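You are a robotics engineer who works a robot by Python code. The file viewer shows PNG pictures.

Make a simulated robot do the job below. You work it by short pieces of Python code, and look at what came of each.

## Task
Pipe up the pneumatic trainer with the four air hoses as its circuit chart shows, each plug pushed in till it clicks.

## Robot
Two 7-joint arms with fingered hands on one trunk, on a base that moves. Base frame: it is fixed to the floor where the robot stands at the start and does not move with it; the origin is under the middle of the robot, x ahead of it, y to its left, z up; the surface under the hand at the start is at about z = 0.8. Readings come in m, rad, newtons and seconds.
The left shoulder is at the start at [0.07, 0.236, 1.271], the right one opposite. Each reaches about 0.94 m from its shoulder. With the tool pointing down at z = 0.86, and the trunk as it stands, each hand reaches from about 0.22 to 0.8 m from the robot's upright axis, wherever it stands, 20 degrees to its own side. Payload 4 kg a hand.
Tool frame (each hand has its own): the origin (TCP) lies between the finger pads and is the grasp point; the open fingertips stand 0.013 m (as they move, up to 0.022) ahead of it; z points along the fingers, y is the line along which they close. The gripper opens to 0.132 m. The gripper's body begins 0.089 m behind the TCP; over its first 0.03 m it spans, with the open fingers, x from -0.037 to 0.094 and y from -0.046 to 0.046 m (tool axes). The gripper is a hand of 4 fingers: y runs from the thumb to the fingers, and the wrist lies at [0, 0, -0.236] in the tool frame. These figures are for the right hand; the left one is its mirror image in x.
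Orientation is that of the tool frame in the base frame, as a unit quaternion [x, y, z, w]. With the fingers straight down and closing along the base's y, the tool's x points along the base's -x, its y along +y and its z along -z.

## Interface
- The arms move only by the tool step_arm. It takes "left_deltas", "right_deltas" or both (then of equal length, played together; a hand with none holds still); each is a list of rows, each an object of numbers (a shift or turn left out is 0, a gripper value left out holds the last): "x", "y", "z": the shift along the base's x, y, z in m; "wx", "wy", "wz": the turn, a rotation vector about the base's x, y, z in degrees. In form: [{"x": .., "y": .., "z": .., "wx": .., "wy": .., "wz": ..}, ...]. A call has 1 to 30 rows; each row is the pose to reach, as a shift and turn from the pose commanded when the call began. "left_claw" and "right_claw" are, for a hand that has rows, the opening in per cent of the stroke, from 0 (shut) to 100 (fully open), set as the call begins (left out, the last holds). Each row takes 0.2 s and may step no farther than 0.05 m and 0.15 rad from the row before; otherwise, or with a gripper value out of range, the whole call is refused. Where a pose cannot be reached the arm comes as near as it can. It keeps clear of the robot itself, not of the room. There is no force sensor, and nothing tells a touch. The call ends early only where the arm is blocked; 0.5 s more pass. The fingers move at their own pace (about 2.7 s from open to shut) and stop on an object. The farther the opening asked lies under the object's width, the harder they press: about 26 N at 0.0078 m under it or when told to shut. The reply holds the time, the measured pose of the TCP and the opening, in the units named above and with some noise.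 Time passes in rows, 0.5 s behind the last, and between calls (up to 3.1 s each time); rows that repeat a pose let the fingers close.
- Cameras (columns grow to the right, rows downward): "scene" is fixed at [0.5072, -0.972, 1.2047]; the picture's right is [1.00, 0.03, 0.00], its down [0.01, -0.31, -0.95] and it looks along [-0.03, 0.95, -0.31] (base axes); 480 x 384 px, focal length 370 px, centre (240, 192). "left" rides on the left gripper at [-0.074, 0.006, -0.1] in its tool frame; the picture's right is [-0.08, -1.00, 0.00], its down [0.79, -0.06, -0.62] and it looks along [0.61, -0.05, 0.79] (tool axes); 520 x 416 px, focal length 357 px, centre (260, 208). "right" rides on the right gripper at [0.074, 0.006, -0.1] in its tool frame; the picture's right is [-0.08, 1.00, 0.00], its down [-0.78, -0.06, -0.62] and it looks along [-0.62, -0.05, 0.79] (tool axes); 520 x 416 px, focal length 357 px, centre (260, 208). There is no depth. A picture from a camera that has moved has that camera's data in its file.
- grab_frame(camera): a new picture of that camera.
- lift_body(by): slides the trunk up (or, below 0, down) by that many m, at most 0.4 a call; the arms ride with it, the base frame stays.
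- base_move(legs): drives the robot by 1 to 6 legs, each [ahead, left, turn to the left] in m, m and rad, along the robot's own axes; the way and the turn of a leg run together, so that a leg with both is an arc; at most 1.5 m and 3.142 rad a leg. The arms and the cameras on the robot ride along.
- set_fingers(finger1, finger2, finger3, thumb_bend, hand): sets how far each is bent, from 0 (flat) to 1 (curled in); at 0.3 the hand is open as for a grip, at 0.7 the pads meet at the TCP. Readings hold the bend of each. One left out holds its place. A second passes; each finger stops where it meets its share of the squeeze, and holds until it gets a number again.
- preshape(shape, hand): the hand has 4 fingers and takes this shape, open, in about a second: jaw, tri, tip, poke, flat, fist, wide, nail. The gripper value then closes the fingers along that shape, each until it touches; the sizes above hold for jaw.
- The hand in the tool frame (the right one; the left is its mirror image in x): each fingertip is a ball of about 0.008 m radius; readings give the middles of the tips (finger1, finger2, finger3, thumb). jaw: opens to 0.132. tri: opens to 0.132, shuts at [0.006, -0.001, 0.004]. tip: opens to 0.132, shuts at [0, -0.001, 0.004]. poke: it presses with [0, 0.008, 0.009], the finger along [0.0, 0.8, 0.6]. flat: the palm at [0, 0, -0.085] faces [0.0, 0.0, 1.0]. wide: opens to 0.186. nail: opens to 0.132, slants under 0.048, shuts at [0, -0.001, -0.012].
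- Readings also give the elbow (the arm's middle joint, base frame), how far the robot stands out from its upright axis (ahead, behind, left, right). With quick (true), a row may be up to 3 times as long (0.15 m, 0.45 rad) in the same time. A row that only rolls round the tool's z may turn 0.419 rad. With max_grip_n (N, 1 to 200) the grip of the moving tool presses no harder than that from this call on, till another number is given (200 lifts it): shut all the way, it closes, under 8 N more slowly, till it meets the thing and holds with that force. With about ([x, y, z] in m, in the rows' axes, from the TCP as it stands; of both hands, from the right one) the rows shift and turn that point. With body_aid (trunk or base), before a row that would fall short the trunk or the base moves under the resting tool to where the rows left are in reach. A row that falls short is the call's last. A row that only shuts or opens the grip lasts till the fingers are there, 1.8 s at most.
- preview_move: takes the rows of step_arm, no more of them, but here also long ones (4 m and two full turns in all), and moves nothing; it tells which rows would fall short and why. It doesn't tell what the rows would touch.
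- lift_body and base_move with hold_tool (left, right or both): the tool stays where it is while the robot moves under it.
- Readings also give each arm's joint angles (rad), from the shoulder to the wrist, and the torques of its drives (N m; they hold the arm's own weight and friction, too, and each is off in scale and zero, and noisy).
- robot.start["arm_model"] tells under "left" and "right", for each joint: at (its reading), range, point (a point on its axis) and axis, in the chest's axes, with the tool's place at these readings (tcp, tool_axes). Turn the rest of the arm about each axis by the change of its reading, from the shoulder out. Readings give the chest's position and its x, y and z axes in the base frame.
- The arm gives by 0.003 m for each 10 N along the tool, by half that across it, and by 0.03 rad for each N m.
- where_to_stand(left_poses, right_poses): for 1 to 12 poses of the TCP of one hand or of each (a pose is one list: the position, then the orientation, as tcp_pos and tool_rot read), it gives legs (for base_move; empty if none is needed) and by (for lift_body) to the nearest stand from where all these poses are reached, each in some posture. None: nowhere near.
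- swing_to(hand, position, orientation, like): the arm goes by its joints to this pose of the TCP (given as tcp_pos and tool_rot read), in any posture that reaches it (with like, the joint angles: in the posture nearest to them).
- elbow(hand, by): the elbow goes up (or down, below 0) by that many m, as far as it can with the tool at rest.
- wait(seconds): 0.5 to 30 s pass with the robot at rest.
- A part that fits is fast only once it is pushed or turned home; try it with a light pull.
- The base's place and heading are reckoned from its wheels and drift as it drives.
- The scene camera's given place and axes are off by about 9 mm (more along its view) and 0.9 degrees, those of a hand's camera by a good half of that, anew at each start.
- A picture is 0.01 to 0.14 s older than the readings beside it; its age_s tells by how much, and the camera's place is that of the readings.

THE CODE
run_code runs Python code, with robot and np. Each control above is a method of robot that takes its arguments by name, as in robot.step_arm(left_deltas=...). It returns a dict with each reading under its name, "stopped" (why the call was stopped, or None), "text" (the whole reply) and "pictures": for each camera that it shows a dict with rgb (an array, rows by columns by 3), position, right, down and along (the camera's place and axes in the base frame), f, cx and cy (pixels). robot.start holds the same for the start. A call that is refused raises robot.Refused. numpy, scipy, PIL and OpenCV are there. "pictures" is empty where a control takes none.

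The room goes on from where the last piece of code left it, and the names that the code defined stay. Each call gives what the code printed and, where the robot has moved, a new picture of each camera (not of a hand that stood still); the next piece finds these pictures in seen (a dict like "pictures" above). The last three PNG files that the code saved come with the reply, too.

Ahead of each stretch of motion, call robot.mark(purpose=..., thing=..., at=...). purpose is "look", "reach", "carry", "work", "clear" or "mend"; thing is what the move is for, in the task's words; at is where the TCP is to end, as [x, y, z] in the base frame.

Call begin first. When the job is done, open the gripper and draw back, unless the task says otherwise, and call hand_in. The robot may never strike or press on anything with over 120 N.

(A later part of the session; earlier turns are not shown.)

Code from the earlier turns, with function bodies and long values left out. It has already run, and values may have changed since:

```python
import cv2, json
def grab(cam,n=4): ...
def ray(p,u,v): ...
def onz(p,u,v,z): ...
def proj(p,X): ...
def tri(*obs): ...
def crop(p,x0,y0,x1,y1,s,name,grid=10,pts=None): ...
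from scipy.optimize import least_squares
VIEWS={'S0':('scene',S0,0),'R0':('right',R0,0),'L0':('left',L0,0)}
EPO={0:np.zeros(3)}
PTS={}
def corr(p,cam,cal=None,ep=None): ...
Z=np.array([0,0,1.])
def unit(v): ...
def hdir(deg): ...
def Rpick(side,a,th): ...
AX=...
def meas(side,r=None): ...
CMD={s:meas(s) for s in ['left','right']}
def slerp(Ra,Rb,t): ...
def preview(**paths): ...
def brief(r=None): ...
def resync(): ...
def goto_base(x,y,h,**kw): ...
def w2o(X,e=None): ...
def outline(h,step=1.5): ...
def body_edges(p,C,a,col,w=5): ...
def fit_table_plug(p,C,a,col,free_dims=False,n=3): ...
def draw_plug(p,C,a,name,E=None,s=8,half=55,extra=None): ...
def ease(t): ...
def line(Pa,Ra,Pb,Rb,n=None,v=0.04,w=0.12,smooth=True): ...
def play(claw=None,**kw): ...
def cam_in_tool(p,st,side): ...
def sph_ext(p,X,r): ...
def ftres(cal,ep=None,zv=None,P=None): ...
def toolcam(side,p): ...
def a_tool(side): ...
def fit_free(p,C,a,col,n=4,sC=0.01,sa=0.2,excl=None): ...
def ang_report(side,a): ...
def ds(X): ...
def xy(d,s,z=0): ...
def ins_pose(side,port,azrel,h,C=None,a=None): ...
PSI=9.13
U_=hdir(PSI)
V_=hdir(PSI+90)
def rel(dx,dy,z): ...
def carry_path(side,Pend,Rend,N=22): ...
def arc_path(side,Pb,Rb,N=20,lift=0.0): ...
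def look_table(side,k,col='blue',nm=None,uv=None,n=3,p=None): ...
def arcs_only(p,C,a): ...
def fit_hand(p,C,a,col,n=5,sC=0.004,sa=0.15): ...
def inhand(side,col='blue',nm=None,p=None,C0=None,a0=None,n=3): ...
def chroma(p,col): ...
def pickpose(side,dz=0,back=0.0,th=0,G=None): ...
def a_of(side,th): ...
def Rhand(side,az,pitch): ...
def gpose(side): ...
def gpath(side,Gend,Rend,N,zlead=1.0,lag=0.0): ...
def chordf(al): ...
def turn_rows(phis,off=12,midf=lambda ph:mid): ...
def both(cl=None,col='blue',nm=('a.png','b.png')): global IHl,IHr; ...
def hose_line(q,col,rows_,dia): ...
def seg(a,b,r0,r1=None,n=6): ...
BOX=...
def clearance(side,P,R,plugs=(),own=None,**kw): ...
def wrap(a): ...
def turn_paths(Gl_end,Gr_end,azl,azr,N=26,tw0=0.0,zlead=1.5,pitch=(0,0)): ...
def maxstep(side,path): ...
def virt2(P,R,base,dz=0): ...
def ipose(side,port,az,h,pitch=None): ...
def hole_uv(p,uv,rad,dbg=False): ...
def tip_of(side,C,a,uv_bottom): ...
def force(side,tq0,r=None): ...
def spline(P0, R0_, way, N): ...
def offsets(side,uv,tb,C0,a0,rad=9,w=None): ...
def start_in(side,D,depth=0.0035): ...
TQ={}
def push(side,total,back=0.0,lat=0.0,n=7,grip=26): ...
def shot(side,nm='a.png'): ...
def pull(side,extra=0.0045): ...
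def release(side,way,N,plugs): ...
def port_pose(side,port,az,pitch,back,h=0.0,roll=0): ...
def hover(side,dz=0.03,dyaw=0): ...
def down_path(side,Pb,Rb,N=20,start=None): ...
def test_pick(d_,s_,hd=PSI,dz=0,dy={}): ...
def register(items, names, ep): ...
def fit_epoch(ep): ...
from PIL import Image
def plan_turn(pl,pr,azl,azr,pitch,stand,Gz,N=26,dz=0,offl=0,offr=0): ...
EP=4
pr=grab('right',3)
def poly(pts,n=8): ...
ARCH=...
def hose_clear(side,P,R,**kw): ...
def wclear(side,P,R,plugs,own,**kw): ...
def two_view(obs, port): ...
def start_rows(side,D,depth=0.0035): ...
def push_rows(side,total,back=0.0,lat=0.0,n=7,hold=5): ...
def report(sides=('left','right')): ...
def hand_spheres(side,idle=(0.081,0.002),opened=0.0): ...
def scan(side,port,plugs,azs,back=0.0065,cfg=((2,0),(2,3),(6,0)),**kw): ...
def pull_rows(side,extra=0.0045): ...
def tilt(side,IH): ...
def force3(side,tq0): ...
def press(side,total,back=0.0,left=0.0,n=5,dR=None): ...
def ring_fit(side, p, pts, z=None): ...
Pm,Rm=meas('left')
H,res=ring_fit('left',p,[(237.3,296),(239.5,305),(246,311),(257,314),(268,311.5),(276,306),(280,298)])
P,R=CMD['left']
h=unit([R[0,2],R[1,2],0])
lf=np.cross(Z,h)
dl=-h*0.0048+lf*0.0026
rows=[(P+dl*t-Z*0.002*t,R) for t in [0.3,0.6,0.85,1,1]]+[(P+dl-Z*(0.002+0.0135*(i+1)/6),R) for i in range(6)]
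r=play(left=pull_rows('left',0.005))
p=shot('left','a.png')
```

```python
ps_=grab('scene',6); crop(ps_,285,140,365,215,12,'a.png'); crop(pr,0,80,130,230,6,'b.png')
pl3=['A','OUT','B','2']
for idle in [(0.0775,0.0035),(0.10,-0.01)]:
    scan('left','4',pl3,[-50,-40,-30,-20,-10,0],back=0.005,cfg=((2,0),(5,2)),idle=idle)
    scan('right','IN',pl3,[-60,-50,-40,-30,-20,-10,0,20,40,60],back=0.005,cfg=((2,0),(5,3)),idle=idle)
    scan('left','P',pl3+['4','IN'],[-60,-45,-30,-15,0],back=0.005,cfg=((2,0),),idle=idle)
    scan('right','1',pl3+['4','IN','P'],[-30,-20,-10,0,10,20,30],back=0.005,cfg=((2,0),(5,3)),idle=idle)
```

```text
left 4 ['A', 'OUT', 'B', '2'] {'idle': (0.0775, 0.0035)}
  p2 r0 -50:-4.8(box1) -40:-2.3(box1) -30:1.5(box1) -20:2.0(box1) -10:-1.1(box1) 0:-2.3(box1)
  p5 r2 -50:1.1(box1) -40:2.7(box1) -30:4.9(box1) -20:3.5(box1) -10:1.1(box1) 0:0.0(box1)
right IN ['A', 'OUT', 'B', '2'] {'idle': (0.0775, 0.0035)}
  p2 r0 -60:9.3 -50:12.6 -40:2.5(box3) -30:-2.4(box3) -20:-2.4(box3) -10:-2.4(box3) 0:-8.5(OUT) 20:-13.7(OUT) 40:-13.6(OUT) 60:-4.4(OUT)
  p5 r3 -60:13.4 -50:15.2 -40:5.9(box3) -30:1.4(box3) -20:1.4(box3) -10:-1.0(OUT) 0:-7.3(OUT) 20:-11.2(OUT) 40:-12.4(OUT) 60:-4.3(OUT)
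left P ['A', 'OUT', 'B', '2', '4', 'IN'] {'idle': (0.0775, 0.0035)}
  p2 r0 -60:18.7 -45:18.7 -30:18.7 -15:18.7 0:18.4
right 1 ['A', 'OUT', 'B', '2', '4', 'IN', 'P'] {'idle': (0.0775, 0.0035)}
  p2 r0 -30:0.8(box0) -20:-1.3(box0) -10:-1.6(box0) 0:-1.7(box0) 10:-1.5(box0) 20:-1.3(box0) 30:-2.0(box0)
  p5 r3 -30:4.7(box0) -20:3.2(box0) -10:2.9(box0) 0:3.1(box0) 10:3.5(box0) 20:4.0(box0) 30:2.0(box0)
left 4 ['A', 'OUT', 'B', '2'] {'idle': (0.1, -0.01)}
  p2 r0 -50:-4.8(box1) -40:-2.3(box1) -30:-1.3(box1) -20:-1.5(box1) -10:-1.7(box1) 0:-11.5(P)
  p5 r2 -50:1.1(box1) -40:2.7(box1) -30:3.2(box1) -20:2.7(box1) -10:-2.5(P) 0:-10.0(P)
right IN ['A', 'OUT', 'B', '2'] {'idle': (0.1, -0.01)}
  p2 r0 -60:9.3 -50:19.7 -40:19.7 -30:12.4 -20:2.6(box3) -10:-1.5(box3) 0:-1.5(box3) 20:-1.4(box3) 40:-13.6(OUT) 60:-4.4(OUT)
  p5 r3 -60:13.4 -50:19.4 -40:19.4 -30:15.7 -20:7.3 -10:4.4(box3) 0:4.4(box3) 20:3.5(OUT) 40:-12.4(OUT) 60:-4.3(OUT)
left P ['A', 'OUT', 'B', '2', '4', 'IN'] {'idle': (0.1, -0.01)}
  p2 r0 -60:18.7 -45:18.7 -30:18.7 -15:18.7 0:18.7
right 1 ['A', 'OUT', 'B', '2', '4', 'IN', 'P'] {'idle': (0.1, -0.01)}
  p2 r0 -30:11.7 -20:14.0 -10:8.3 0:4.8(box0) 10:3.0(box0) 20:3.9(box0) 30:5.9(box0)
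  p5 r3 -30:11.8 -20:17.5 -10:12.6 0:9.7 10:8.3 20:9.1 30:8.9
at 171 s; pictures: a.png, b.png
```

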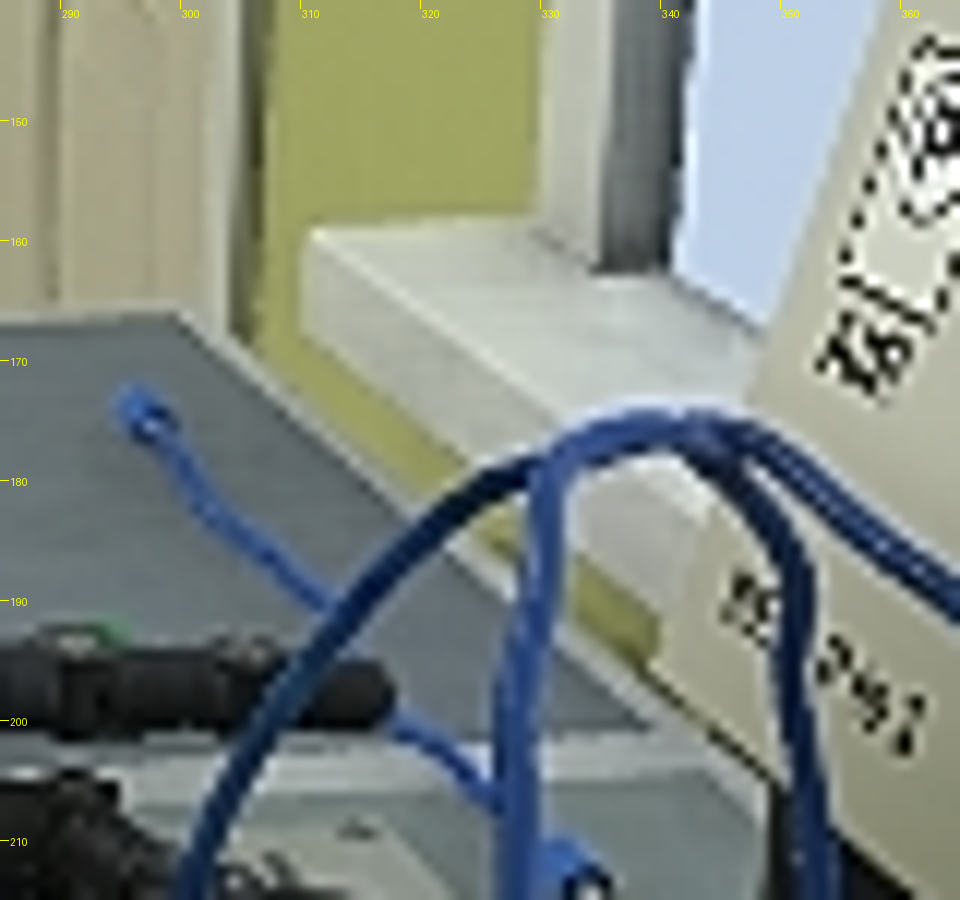

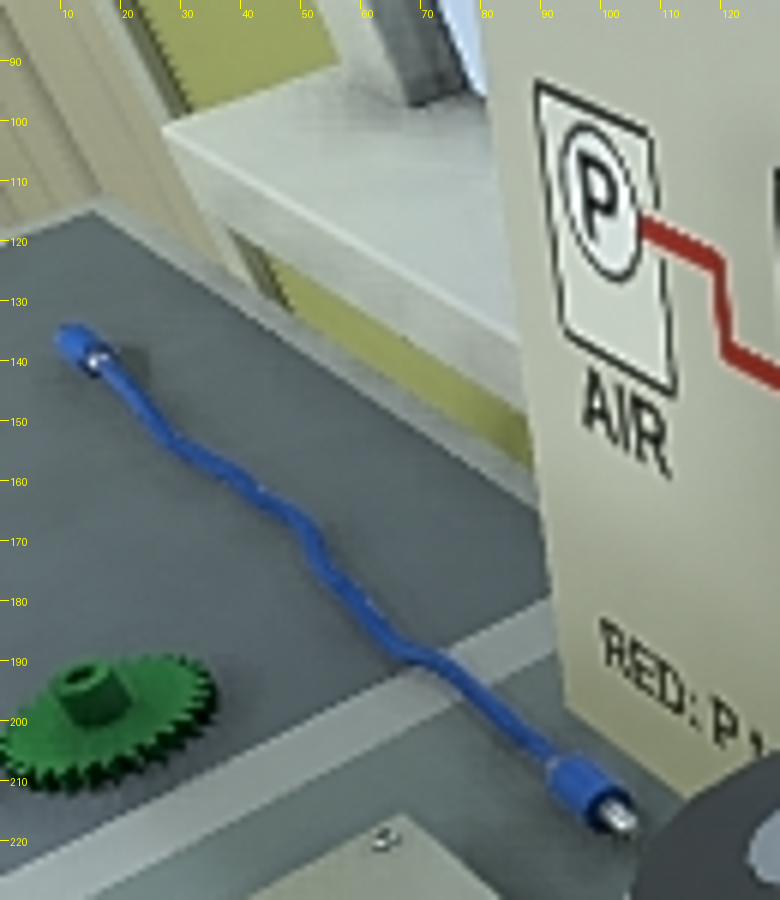

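```python
qs=corr(ps_,'scene'); qr=corr(pr,'right',None,EPO[4])
for nm,a,b in [('sill top corner',(310.3,159),(27.3,101)),('sill bottom corner',(310.3,167.5),(33,113)),('sill back',(329.5,158),(56.5,90.5)),('table corner',(300.5,165),(17,113)),('b3_far',(296.5,174),(12.5,137.5)),('b3_near',(332.3,212),(98,212))]:
    X=tri((qs,*a),(qr,*b)); X=X[0] if isinstance(X,tuple) else X
    print(nm,ds(X),(proj(qs,X)-a).round(1),(proj(qr,X)-b).round(1))
for uv in [(20,143),(28,153),(40,160),(50,167),(54,176),(65,187),(72,190),(80,197),(90,206),(98,212),(104,216.5)]: print(uv,ds(onz(qr,*uv,0.806)))
print(AX)
print('table far edge',[ds(onz(qr,*uv,0.801)) for uv in [(50,132),(88,157)]])
```

```text
sill top corner [0.8326 0.4296 0.844 ] [0. 0.] [-0. -0.]
sill bottom corner [0.8342 0.434  0.8079] [-0.4 -0.4] [1.  0.5]
sill back [0.8983 0.3868 0.8569] [-0.3 -0.4] [0.8 0.4]
table corner [0.8097 0.491  0.8039] [-0. -0.] [0. 0.]
b3_far [0.7452 0.3295 0.8106] [-0.1 -0.2] [0.4 0.2]
b3_near [ 0.7321 -0.0939  0.8126] [0.2 0.1] [-0.4 -0. ]
(20, 143) [0.7473 0.298  0.806 ]
(28, 153) [0.7404 0.233  0.806 ]
(40, 160) [0.7446 0.179  0.806 ]
(50, 167) [0.7459 0.1321 0.806 ]
(54, 176) [0.7363 0.0915 0.806 ]
(65, 187) [0.7329 0.0358 0.806 ]
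(72, 190) [0.7368 0.0151 0.806 ]
(80, 197) [ 0.7358 -0.0184  0.806 ]
(90, 206) [ 0.7344 -0.0582  0.806 ]
(98, 212) [ 0.7349 -0.0852  0.806 ]
(104, 216.5) [ 0.7353 -0.1046  0.806 ]
{'b1_far': array([-0.1605,  0.987 , -0.    ]), 'b1_near': array([ 0.1704, -0.9854,  0.    ]), 'b2_far': array([-0.095 ,  0.9955,  0.    ]), 'b2_near': array([ 0.0958, -0.9954,  0.    ]), 'red_far': array([-0.1319,  0.9913, -0.    ]), 'red_near': array([ 0.1463, -0.9892,  0.    ]), 'b3_far': array([-0.1219,  0.9925,  0.    ]), 'b3_near': array([ 0.1288, -0.9917,  0.    ]), 'b2n': array([ 0.0705, -0.9975,  0.    ]), 'b2f': array([-0.1045,  0.9945,  0.    ])}
table far edge [array([0.8177, 0.3036, 0.801 ]), array([0.8169, 0.1113, 0.801 ])]
at 171 s; pictures: none, as the robot has not moved
```

```python
pL=grab('left',3); pR=grab('right',3)
crop(VIEWS['e4l'][1],330,50,520,220,5,'a.png'); crop(pL,0,0,520,200,2,'b.png',grid=20); crop(pR,380,40,520,230,5,'c.png')
print(list(VIEWS.keys()))
```

```text
['S0', 'R0', 'L0', 'R1', 'L1', 'R2', 'L2', 'R3', 'L3', 'R4', 'L4', 'R6', 'L6', 'R7', 'R8', 'L8', 'R10', 'L10', 'R11', 'e4l', 'e4r']
at 171 s; pictures: a.png, b.png, c.png
```

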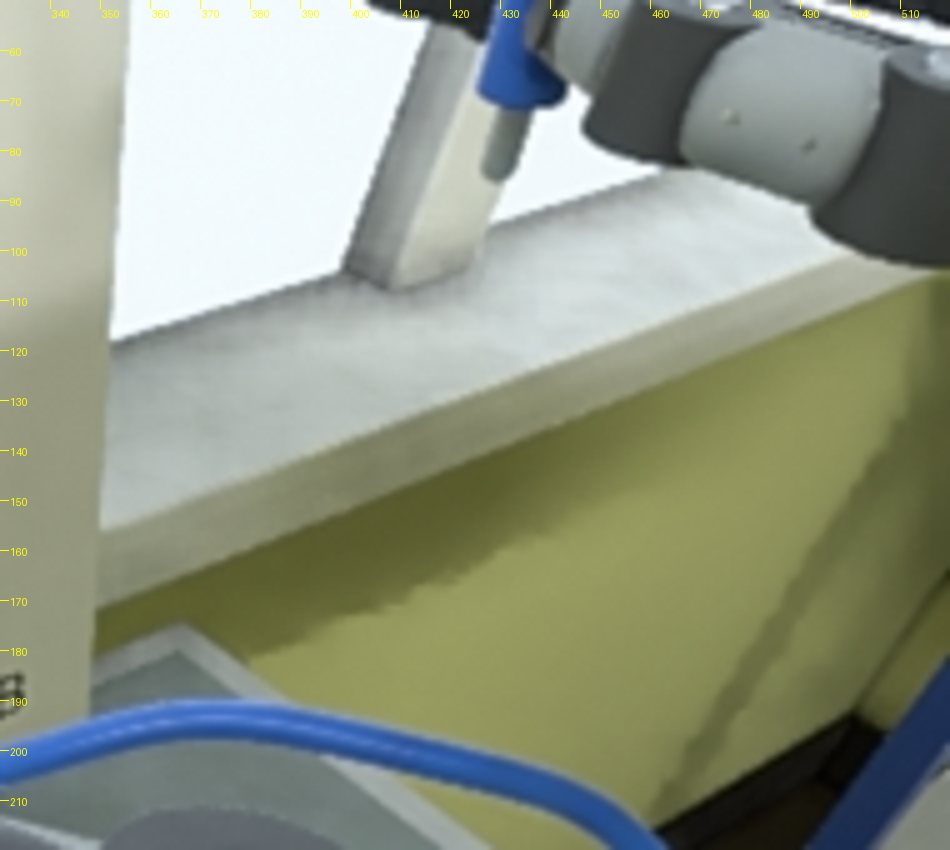

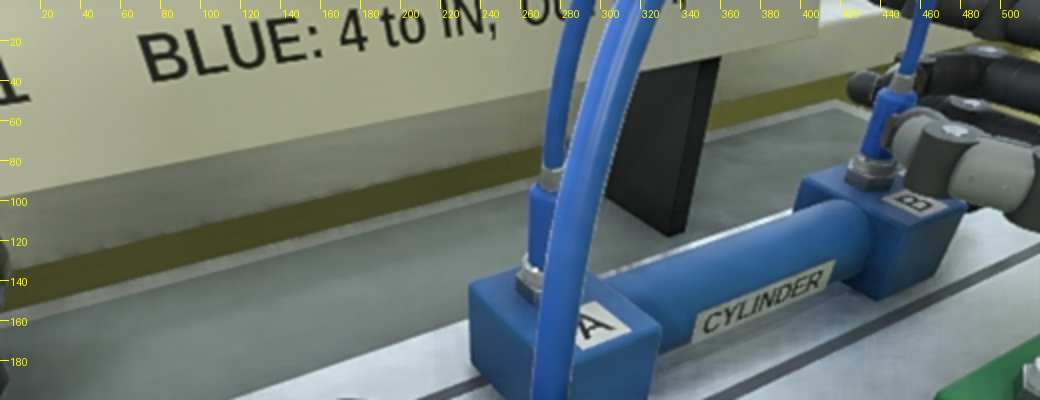

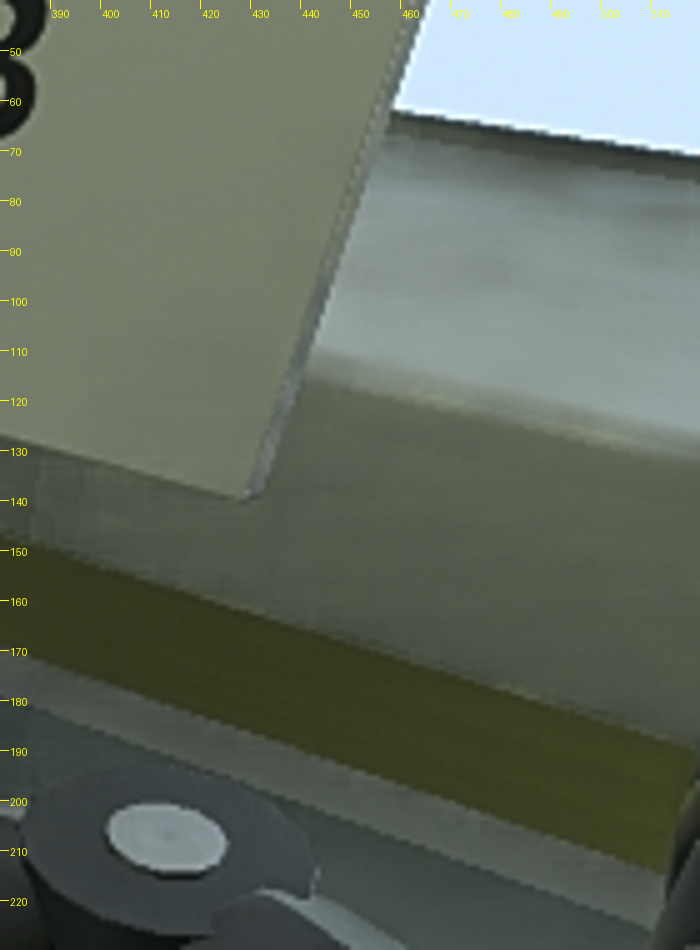

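```python
ql4=corr(VIEWS['e4l'][1],'left',None,EPO[4]); qL=corr(pL,'left',None,EPO[4]); qR=corr(pR,'right',None,EPO[4])
def fit_line(obs):
    def f(x):
        o=[]
        for q,uv in obs:
            a=proj(q,xy(x[0]+x[2]*-0.7,-0.7,x[1])) ; c,d=ray(q,*uv)
            A=xy(x[0],0,x[1]); B=unit(V_+U_*x[2]); n=unit(np.cross(B,A-c)); o.append(357*(d@n))
        return np.r_[o,x[2]/0.01*0.3]
    s=least_squares(f,[0.84,0.84,0.0]); return s.x,s.fun.round(1)
print('top',fit_line([(ql4,(352,156)),(ql4,(420,130.5)),(ql4,(495,102.5)),(qR,(445,114)),(qR,(515,129)),(qr,(27.3,101)),(qr,(85,137)),(qs,(310.3,159)),(qs,(331,174.5))]))
print('bottom',fit_line([(ql4,(350,171.3)),(ql4,(510,107)),(qR,(382,148)),(qR,(515,188.5)),(qL,(10,131.5)),(qL,(260,73.5)),(qr,(40,118)),(qr,(87,149)),(qs,(311,168)),(qs,(339,191))]))
print('table',fit_line([(qR,(382,170.5)),(qR,(512,214)),(qL,(10,152)),(qL,(260,89)),(qr,(50,132)),(qr,(88,157)),(qs,(306,170)),(qs,(338,195))]))
```

```text
top (array([ 0.8284,  0.846 , -0.0001]), array([-0.1, -0.1,  0. ,  0.3, -0.3, -0.7,  0.7, -0.2,  0.1, -0. ]))
bottom (array([0.827 , 0.8116, 0.003 ]), array([-1. , -1.1,  1.6,  1.3, -1.9, -1.4, -0.5,  0.5, -0.1,  0.3,  0.1]))
table (array([0.8125, 0.8045, 0.0101]), array([ 1.1, -0.4, -0.3, -0.5, -0.1, -0.5,  1.4, -0.4,  0.3]))
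at 171 s; pictures: none, as the robot has not moved
```

```python
def arch(a,b,top,n=30):
    a=ds(PTS[a]); b=ds(PTS[b]); t=np.linspace(0,np.pi,n)
    return np.r_[np.c_[a[0]+(b[0]-a[0])*(1-np.cos(t))/2,a[1]+(b[1]-a[1])*(1-np.cos(t))/2,0.895+(top-0.895)*np.sin(t)],[[a[0],a[1],0.875],[b[0],b[1],0.875]]]
ARCH['2B']=arch('2','B',1.035)
BOX.append((0.828,0.95,-1.2,0.43,0.846))
def Rdown(side,hd=0):  # pick orientation, hose along the board's s axis (turned by hd degrees)
    return Rpick(side,hdir(PSI+hd+(90 if side=='left' else -90)-np.degrees(EPO[EP][2])),0)
def W(d,s,z): return w2o(xy(d,s,z))
def chk(side,path,plugs,own=None,**kw):
    c=[wclear(side,*x,plugs,own,**kw) for x in path]; hc=[min(hose_clear(side,*x,**kw).values()) for x in path]
    print(side,'solid',' '.join('%.0f%s'%(1000*x[0],'('+x[1]+')' if x[0]<0.008 else '') for x in c)); print(side,'hose',' '.join('%.0f'%(1000*x) for x in hc),maxstep(side,path))
OPEN=dict(idle=(0.101,-0.011),opened=0.014)
ps={}
P,R=CMD['right']; h=unit([R[0,2],R[1,2],0]); lf=np.cross(Z,h); Re=Rdown('right')
ps['right']=spline(P,R,[(P-h*0.028-lf*0.008+Z*0.018,R),(W(0.565,-0.675,0.94),slerp(R,Re,0.2)),(W(0.46,-0.66,0.97),slerp(R,Re,0.65)),(W(0.40,-0.585,0.97),Re)],20)
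P,R=CMD['left']; P=P-Z*0.002; h=unit([R[0,2],R[1,2],0]); Re=Rdown('left')
ps['left']=spline(P,R,[(P-h*0.028+Z*0.014,R),(W(0.48,-0.265,0.94),slerp(R,Re,0.3)),(W(0.40,-0.21,0.97),Re)],20)
for s in ps: chk(s,ps[s],pl3,**OPEN)
print(preview(**ps)['text'][:300])
for st in [(0.04,0.12),(0.10,0.12)]:
    b=(*xy(*st)[:2],np.radians(PSI)); p2={}
    for s,s_ in [('left',0.33),('right',-0.045)]:
        P,R=virt2(W(0.712,s_,0.80),Rdown(s),b); p2[s]=ps[s][1::2]+down_path(s,P,R,10,start=ps[s][-1])
    print(st,[l[:200] for l in preview(**p2)['text'].split('\n') if 'fingertips' not in l])
```

```text
right solid 10 18 20 35 59 84 102 107 111 118 127 133 135 126 110 94 78 66 58 54
right hose 17 19 21 40 64 92 111 117 122 129 138 141 138 125 109 91 75 61 52 47 (np.float64(0.035), np.float64(0.132))
left solid 12 17 25 37 50 62 74 83 89 97 103 110 115 119 121 119 117 115 113 112
left hose 18 25 33 44 57 71 85 98 109 120 126 125 124 123 121 120 118 117 116 115 (np.float64(0.016), np.float64(0.126))
right hand would fall short: row 19, 20 (row 19: joint 5, 7 at its end (1 is at the shoulder); short by 0.014 m and 0.07 rad; another posture of the arm reaches the last pose; with body_aid the robot looks for a place from which the rows are in reach)
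left fingertips at the last pose, as now bent (b
(0.04, 0.12) ['right hand would fall short: row 10, 11 (row 10: joint 5, 7 at its end (1 is at the shoulder); short by 0.026 m and 0.122 rad; another posture of the arm reaches the last pose; with body_aid the robot']
(0.1, 0.12) ['right hand would fall short: row 10, 11, 12 (row 10: joint 5, 7 at its end (1 is at the shoulder); short by 0.026 m and 0.122 rad; another posture of the arm reaches the last pose; with body_aid the r']
at 171 s; pictures: scene
```

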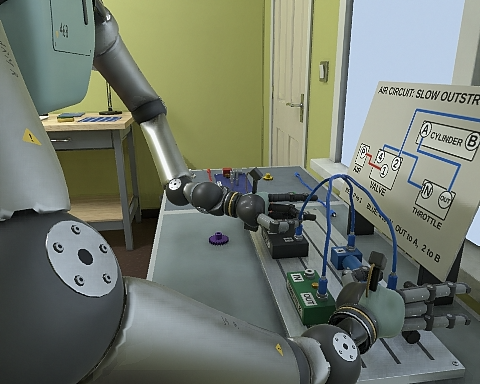

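```python
print([(np.round(j['range'],2)) for j in robot.start['arm_model']['right']['joints']] if 'joints' in robot.start['arm_model']['right'] else robot.start['arm_model']['right'])
ps={}
P,R=CMD['right']; h=unit([R[0,2],R[1,2],0]); lf=np.cross(Z,h); Re=Rdown('right')
ps['right']=spline(P,R,[(P-h*0.028-lf*0.008+Z*0.018,R),(W(0.565,-0.675,0.93),slerp(R,Re,0.15)),(W(0.42,-0.66,0.95),slerp(R,Re,0.6))],14)
P,R=CMD['left']; P=P-Z*0.002; h=unit([R[0,2],R[1,2],0]); Re=Rdown('left')
ps['left']=spline(P,R,[(P-h*0.028+Z*0.014,R),(W(0.49,-0.27,0.93),slerp(R,Re,0.25)),(W(0.43,-0.21,0.95),slerp(R,Re,0.6))],14)
for s in ps: chk(s,ps[s],pl3,**OPEN)
print(preview(**ps)['text'][:200])
for st in [(0.04,0.12),(0.10,0.12),(0.15,0.12)]:
  for dz in [0,0.1]:
    b=(*xy(*st)[:2],np.radians(PSI)); p2={}
    for s,s_ in [('left',0.33),('right',-0.045)]:
        P,R=virt2(W(0.712,s_,0.88),Rdown(s),b,dz); p2[s]=ps[s][1::2]+line(*ps[s][-1],P,R,n=8)+[(P-Z*0.04,R),(P-Z*0.08,R)]
    print(st,dz,[l[:200] for l in preview(**p2)['text'].split('\n') if 'fingertips' not in l])
```

```text
{'at': [2.20854, 0.45885, -1.80205, 1.87989, -1.46049, 0.55711, 1.38579], 'range': [[-1.15192, 2.96706], [-0.40143, 2.56563], [-2.56563, 2.56563], [0.03491, 2.51327], [-1.46608, 1.46608], [-2.00713, 2.00713], [-3.00197, 3.00197]], 'point': [[0.0658, -0.163, 0.0004], [0.0658, -0.2362, 0.0004], [0.1407, -0.2824, 0.0562], [0.3306, -0.3628, 0.1888], [0.4242, -0.097, 0.1798], [0.4654, -0.1047, 0.1134], [0.4657, -0.1047, 0.0584]], 'axis': [[0.0, -1.0, -0.0006], [0.598, 0.0004, -0.8015], [0.7186, -0.4433, 0.5359], [-0.5007, 0.2051, 0.841], [0.8314, -0.1568, 0.5332], [0.1846, 0.9828, 0.0012], [0.0053, 0.0002, -1.0]], 'slides': [False, False, False, False, False, False, False], 'tcp': [0.4666, -0.1046, -0.1229], 'tool_axes': [[-1.0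, 0.0006, -0.0053], [0.0006, 1.0, 0.0002], [0.0053, 0.0002, -1.0]]}
right solid 10 18 21 42 68 93 104 109 116 121 129 136 139 134
right hose 17 19 23 46 74 100 112 119 127 138 147 151 144 140 (np.float64(0.038), np.float64(0.13))
left solid 12 18 28 41 53 65 75 79 84 90 94 98 101 104
left hose 18 26 36 49 63 78 92 106 120 133 140 144 147 149 (np.float64(0.017), np.float64(0.108))
every row is in reach
left fingertips at the last pose, as now bent (base frame): [[0.536, -0.116, 0.978], [0.456, -0.134, 0.958], [0.516, -0.086, 0.949], [0.442, -0.142, 0.955]]
right fingertips at t
(0.04, 0.12) 0 ['every row is in reach']
(0.04, 0.12) 0.1 ['left hand would fall short: row 17 (row 17: the arm is stretched; short by 0.018 m and 0.0 rad; the last pose is in reach with the trunk moved by -0.15 m; with body_aid the robot looks for a place fro', 'right hand would fall short: row 17 (row 17: the arm is stretched; short by 0.025 m and 0.0 rad; the last pose is in reach with the trunk moved by -0.15 m; with body_aid the robot looks for a place fr']
(0.1, 0.12) 0 ['every row is in reach']
(0.1, 0.12) 0.1 ['every row is in reach']
(0.15, 0.12) 0 ['every row is in reach']
(0.15, 0.12) 0.1 ['every row is in reach']
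at 171 s; pictures: scene
```

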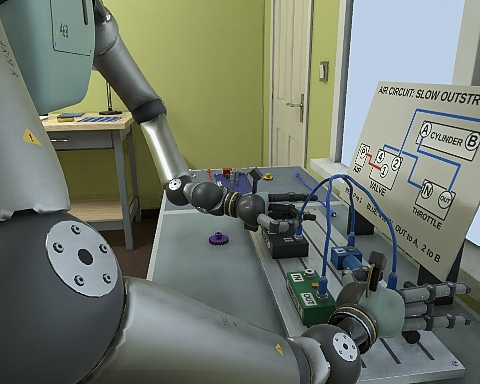

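```python
P,R=CMD['left']
robot.mark(purpose='clear',thing='blue hose (2 to B)',at=W(0.41,-0.21,0.95).tolist())
r=play(claw={'left':21},left=[(P-0.003*Z,R)]*4,max_grip_n=8); print(r['left_gripper_width'],r['left_fingertips'])
shot('left','a.png')
ps={}
P,R=CMD['right']; h=unit([R[0,2],R[1,2],0]); lf=np.cross(Z,h); Re=Rdown('right')
ps['right']=spline(P,R,[(P-h*0.028-lf*0.008+Z*0.018,R),(W(0.565,-0.675,0.93),slerp(R,Re,0.15)),(W(0.40,-0.66,0.95),slerp(R,Re,0.6))],14)
P,R=CMD['left']; h=unit([R[0,2],R[1,2],0]); Re=Rdown('left')
ps['left']=spline(P,R,[(P-h*0.028+Z*0.014,R),(W(0.49,-0.27,0.93),slerp(R,Re,0.25)),(W(0.43,-0.21,0.95),slerp(R,Re,0.6))],14)
Pe,Re=ps['right'][-1]; chk('right',[(Pe+t*(U_*0.04+V_*0.54),Re) for t in np.linspace(0,1,14)],pl3,**OPEN)
x=preview(**ps)['text'].split('\n')[0]; print(x)
if r['left_gripper_width']>0.022 and 'every row' in x: r=play(**ps); brief()
```

```text
0.029 [[-0.0238, 0.0996, -0.0101], [-0.0003, 0.0222, -0.0106], [0.0228, 0.099, -0.0086], [0.0, -0.024, -0.0128]]
right solid 139 103 74 58 40 51 81 86 65 49 51 75 100 101
right hose 146 107 72 45 39 42 68 55 43 43 52 79 115 152 (np.float64(0.29), np.float64(1.033))
every row is in reach
t 176.6 base [0.1032, -0.4115, 0.165] trunk [-0.814, 0.126]
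left [ 0.4562 -0.1398  0.9482] err mm [ 0.   0.5 -1.8] deg [ 0.11  0.08 -0.2 ] w 0.029 q [ 0.91  1.45 -1.44  2.4  -0.6  -0.34  2.49] elb [0.14 0.18 1.29]
right [ 0.4968 -0.5887  0.9498] err mm [ 0.5  0.8 -0.2] deg [ 0.15 -0.24  0.08] w 0.0319 q [ 0.67  1.62 -1.3   2.4  -0.48 -0.15  2.35] elb [ 0.29 -0.97  1.33]
at 177 s; pictures: scene, right, left, a.png
```

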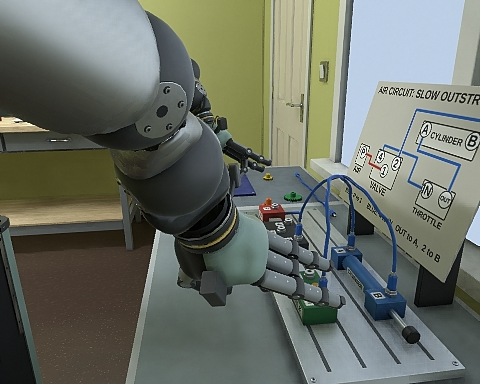

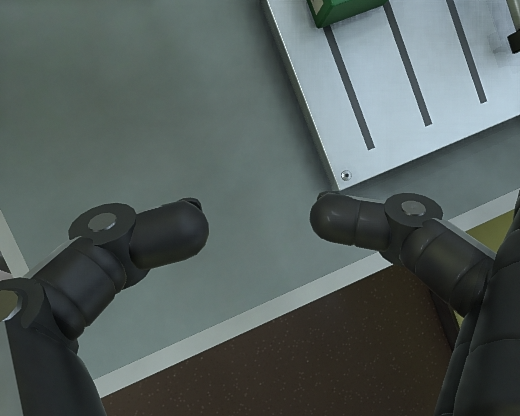

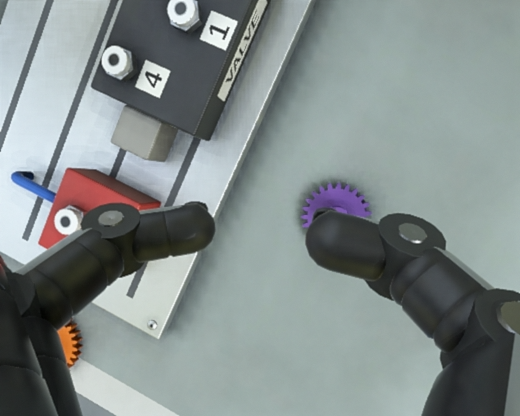

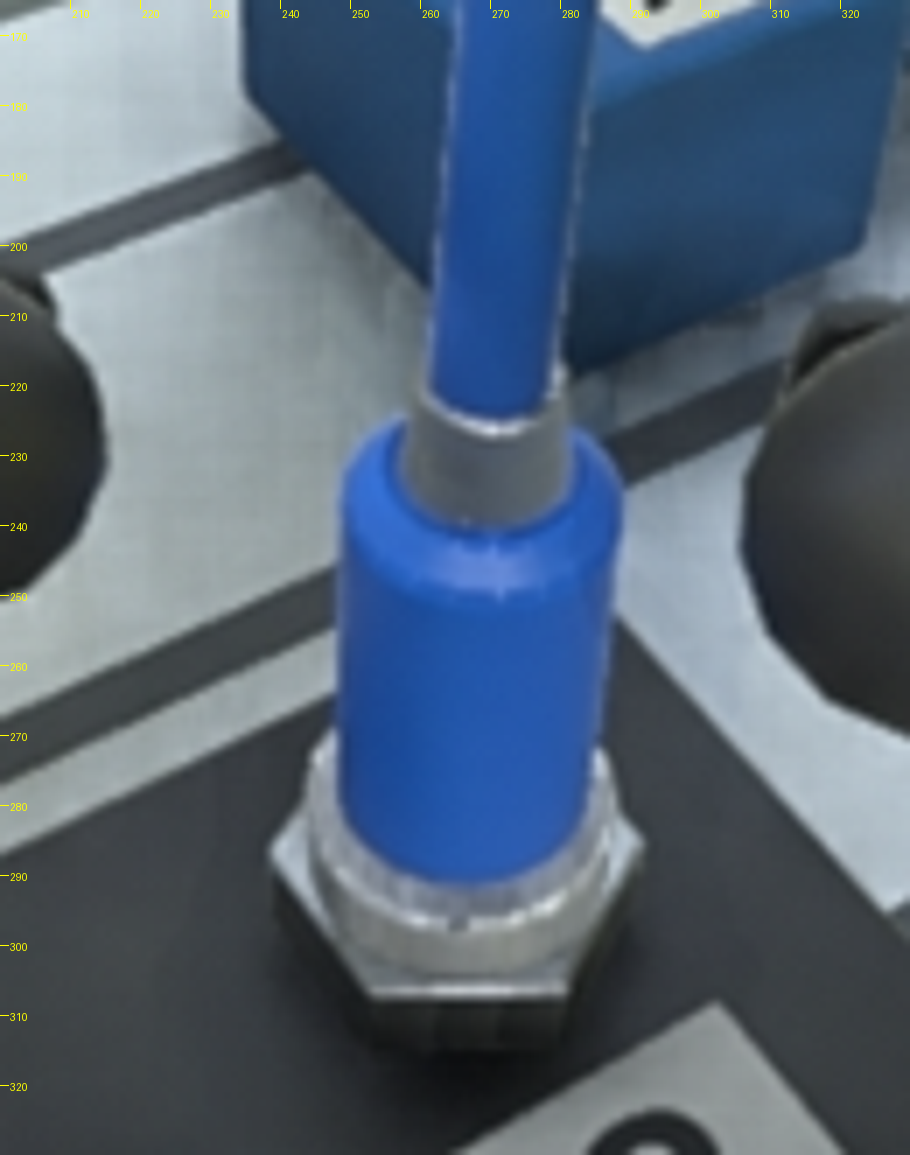

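```python
robot.mark(purpose='reach',thing='blue hose (4 to IN)',at=xy(0.44,-0.12,0.95).tolist())
b=(*w2o(xy(0.08,0.12,0))[:2],np.radians(PSI)-EPO[EP][2])
r=goto_base(*b); print(r['stopped']); resync(); brief()
EP=5; EPO[5]=EPO[4].copy()
pl=grab('left',3); pr=grab('right',3)
names=['P','4','1','scr1','scr2','purpleH','orange','greenH','silverH','red_near','red_far','bs1','bs2','b3_near','b3_far']
for p,s,nm in [(pl,'left','a.png'),(pr,'right','b.png')]:
    q=corr(p,s,None,EPO[EP]); pts={k:proj(q,PTS[k]) for k in names}; pts={k:v for k,v in pts.items() if 0<v[0]<520 and 0<v[1]<416}
    print(s,{k:v.round(1) for k,v in pts.items()})
    crop(p,0,0,520,416,2,nm,grid=50,pts=list(pts.values()))
```

```text
STOPPED stopped in leg 1: the robot was blocked (the scanner: something stands in the base's way); the commanded pose is now the measured one
stopped in leg 1: the robot was blocked (the scanner: something stands in the base's way); the commanded pose is now the measured one
t 183.1 base [0.0811, -0.0973, 0.15] trunk [-0.814, 0.126]
left [0.4347 0.1694 0.9488] err mm [0. 0. 0.] deg [0. 0. 0.] w 0.029 q [ 0.91  1.45 -1.44  2.4  -0.6  -0.34  2.49] elb [0.12 0.49 1.29]
right [ 0.471  -0.2791  0.9498] err mm [0. 0. 0.] deg [0. 0. 0.] w 0.0319 q [ 0.68  1.62 -1.29  2.4  -0.49 -0.15  2.36] elb [ 0.25 -0.66  1.33]
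left {'greenH': array([61.4, 44. ]), 'red_near': array([404.3, 132.6]), 'bs1': array([303.6, 247.2])}
right {'1': array([368.1,  26.2]), 'purpleH': array([115.2,  14.9])}
at 183 s; pictures: scene, right, left, a.png, b.png
```

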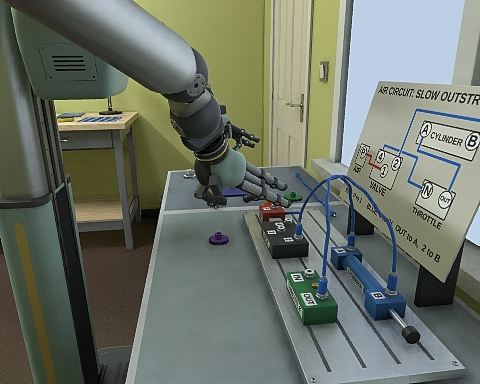

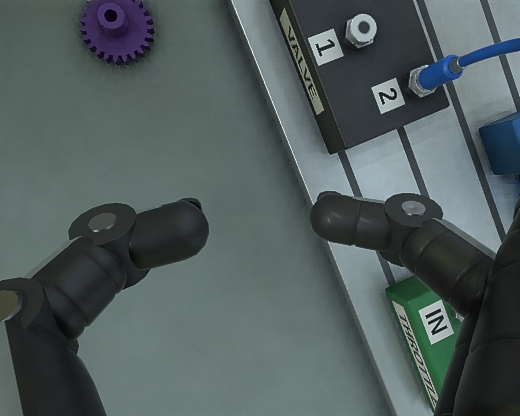

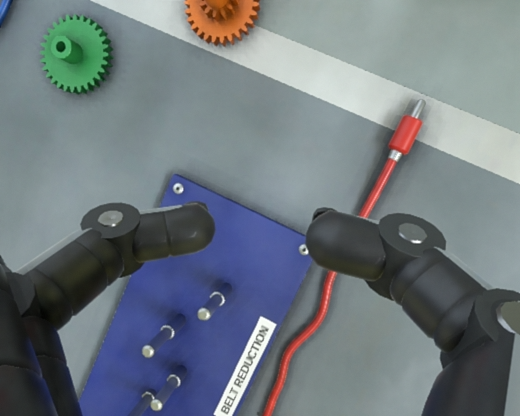

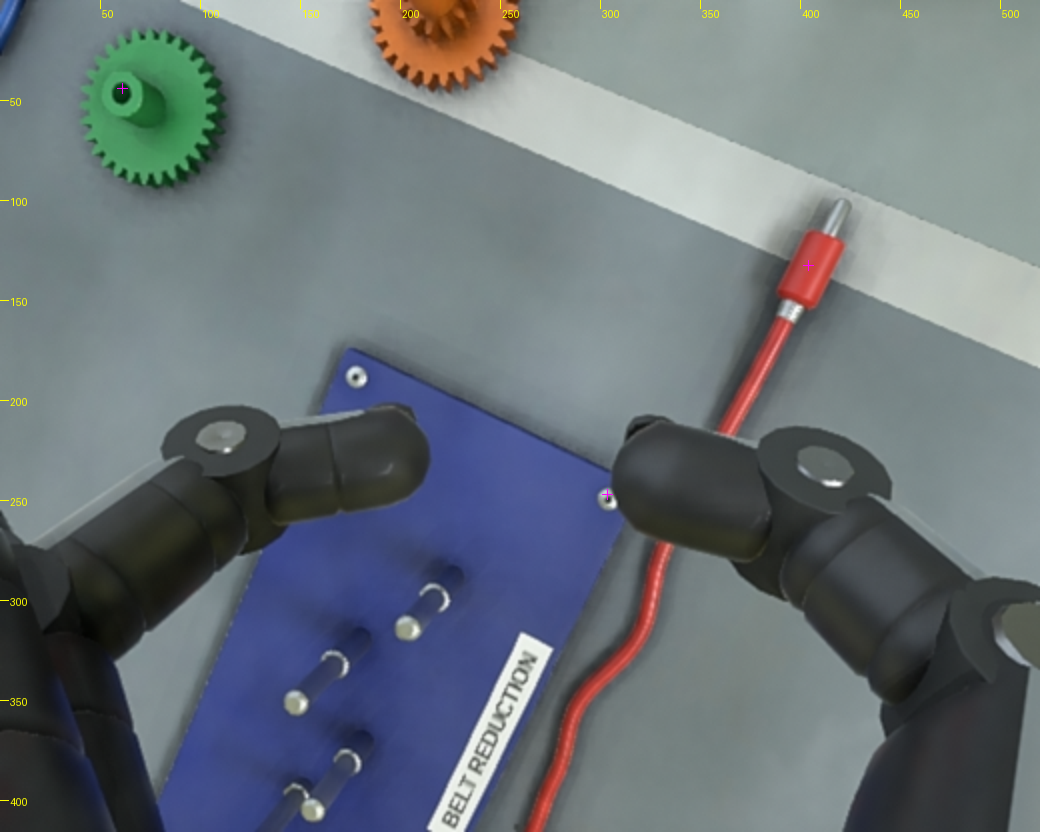

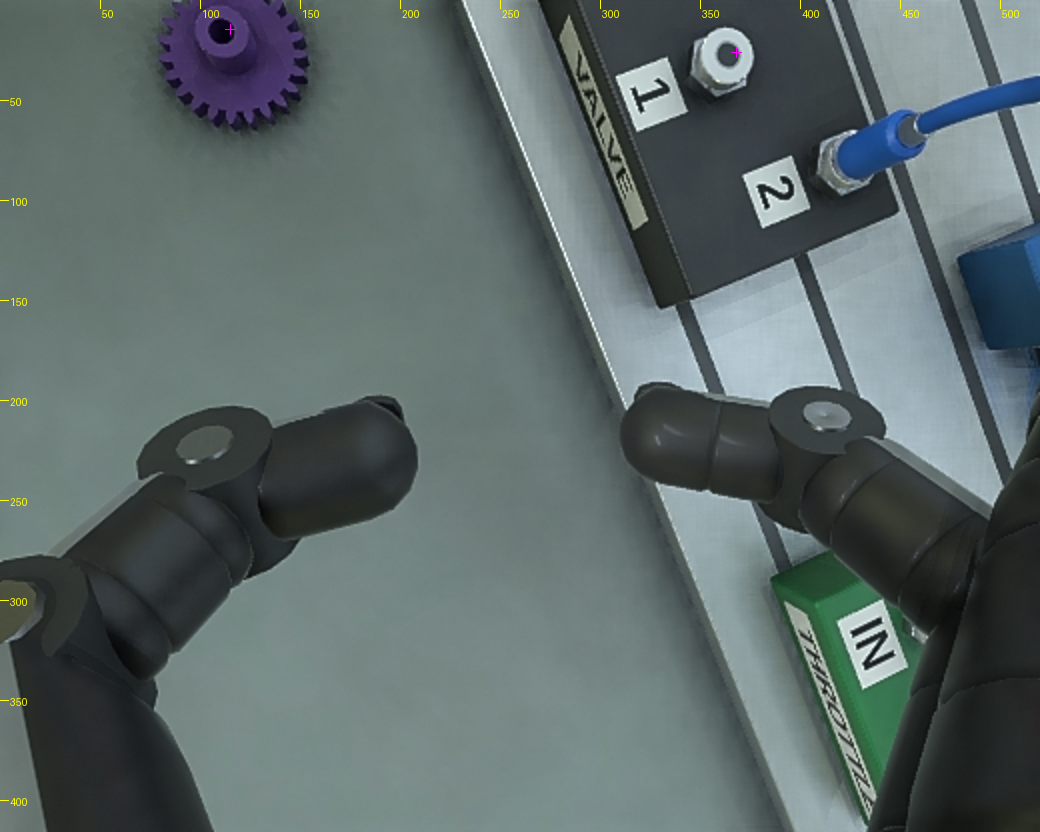

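```python
print(r['text'][:1500])
ks=list(VIEWS.keys())[:19]
def montage(ks,nm):
    ims=[cv2.resize(VIEWS[k][1]['rgb'],(390,312)).copy() for k in ks]
    for im,k in zip(ims,ks): cv2.putText(im,k,(5,20),0,0.7,(255,255,0),2)
    while len(ims)%3: ims.append(ims[0]*0)
    Image.fromarray(np.vstack([np.hstack(ims[i:i+3]) for i in range(0,len(ims),3)])).save(nm)
montage(ks[:9],'a.png'); montage(ks[9:],'b.png')
p=grab('scene',4); crop(p,0,200,240,384,4,'c.png',grid=20)
```

```text
time_s: 183.1
left_tcp_pos: [0.4347, 0.1694, 0.9488]
left_tool_rot: [0.503, 0.811, -0.056, 0.294]
left_gripper_width: 0.029
left_shape: nail
left_bend: [0.03, 0.66, 0.03, 0.5]
left_fingertips: [[-0.0238, 0.0996, -0.0101], [-0.0003, 0.0222, -0.0106], [0.0228, 0.099, -0.0086], [0.0, -0.024, -0.0128]]
left_joint angles: [0.908, 1.452, -1.443, 2.398, -0.597, -0.337, 2.491]
left_joint torques: [12.44, 6.45, 5.61, 4.87, 0.85, 0.39, -0.11]
left_elbow: [0.1217, 0.491, 1.293]
right_tcp_pos: [0.471, -0.2791, 0.9498]
right_tool_rot: [0.712, 0.629, 0.283, -0.133]
right_gripper_width: 0.0319
right_shape: nail
right_bend: [0.08, 0.65, 0.01, 0.5]
right_fingertips: [[0.0233, 0.0949, -0.0063], [0.0, 0.0233, -0.011], [-0.023, 0.101, -0.012], [-0.0006, -0.0258, -0.0128]]
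right_joint angles: [0.675, 1.616, -1.293, 2.402, -0.49, -0.152, 2.36]
right_joint torques: [6.87, 9.8, 5.7, 3.38, 0.96, 0.24, 0.13]
right_elbow: [0.2527, -0.6601, 1.3281]
trunk travel left (down, up): [-0.814, 0.126]
robot x, y, heading: [0.0811, -0.0973, 0.15]
stands out: [0.494, 0.288, 0.648, 0.656]
chest position: [0.0837, -0.0964, 1.336]
chest axes: [[0.9882, 0.1532, -0.0016], [-0.1532, 0.9882, 0.0001], [0.0016, 0.0002, 1.0]]
stopped in leg 1: the robot was blocked (the scanner: something stands in the base's way); the commanded pose is now the measured one
at 183 s; pictures: a.png, b.png, c.png
```

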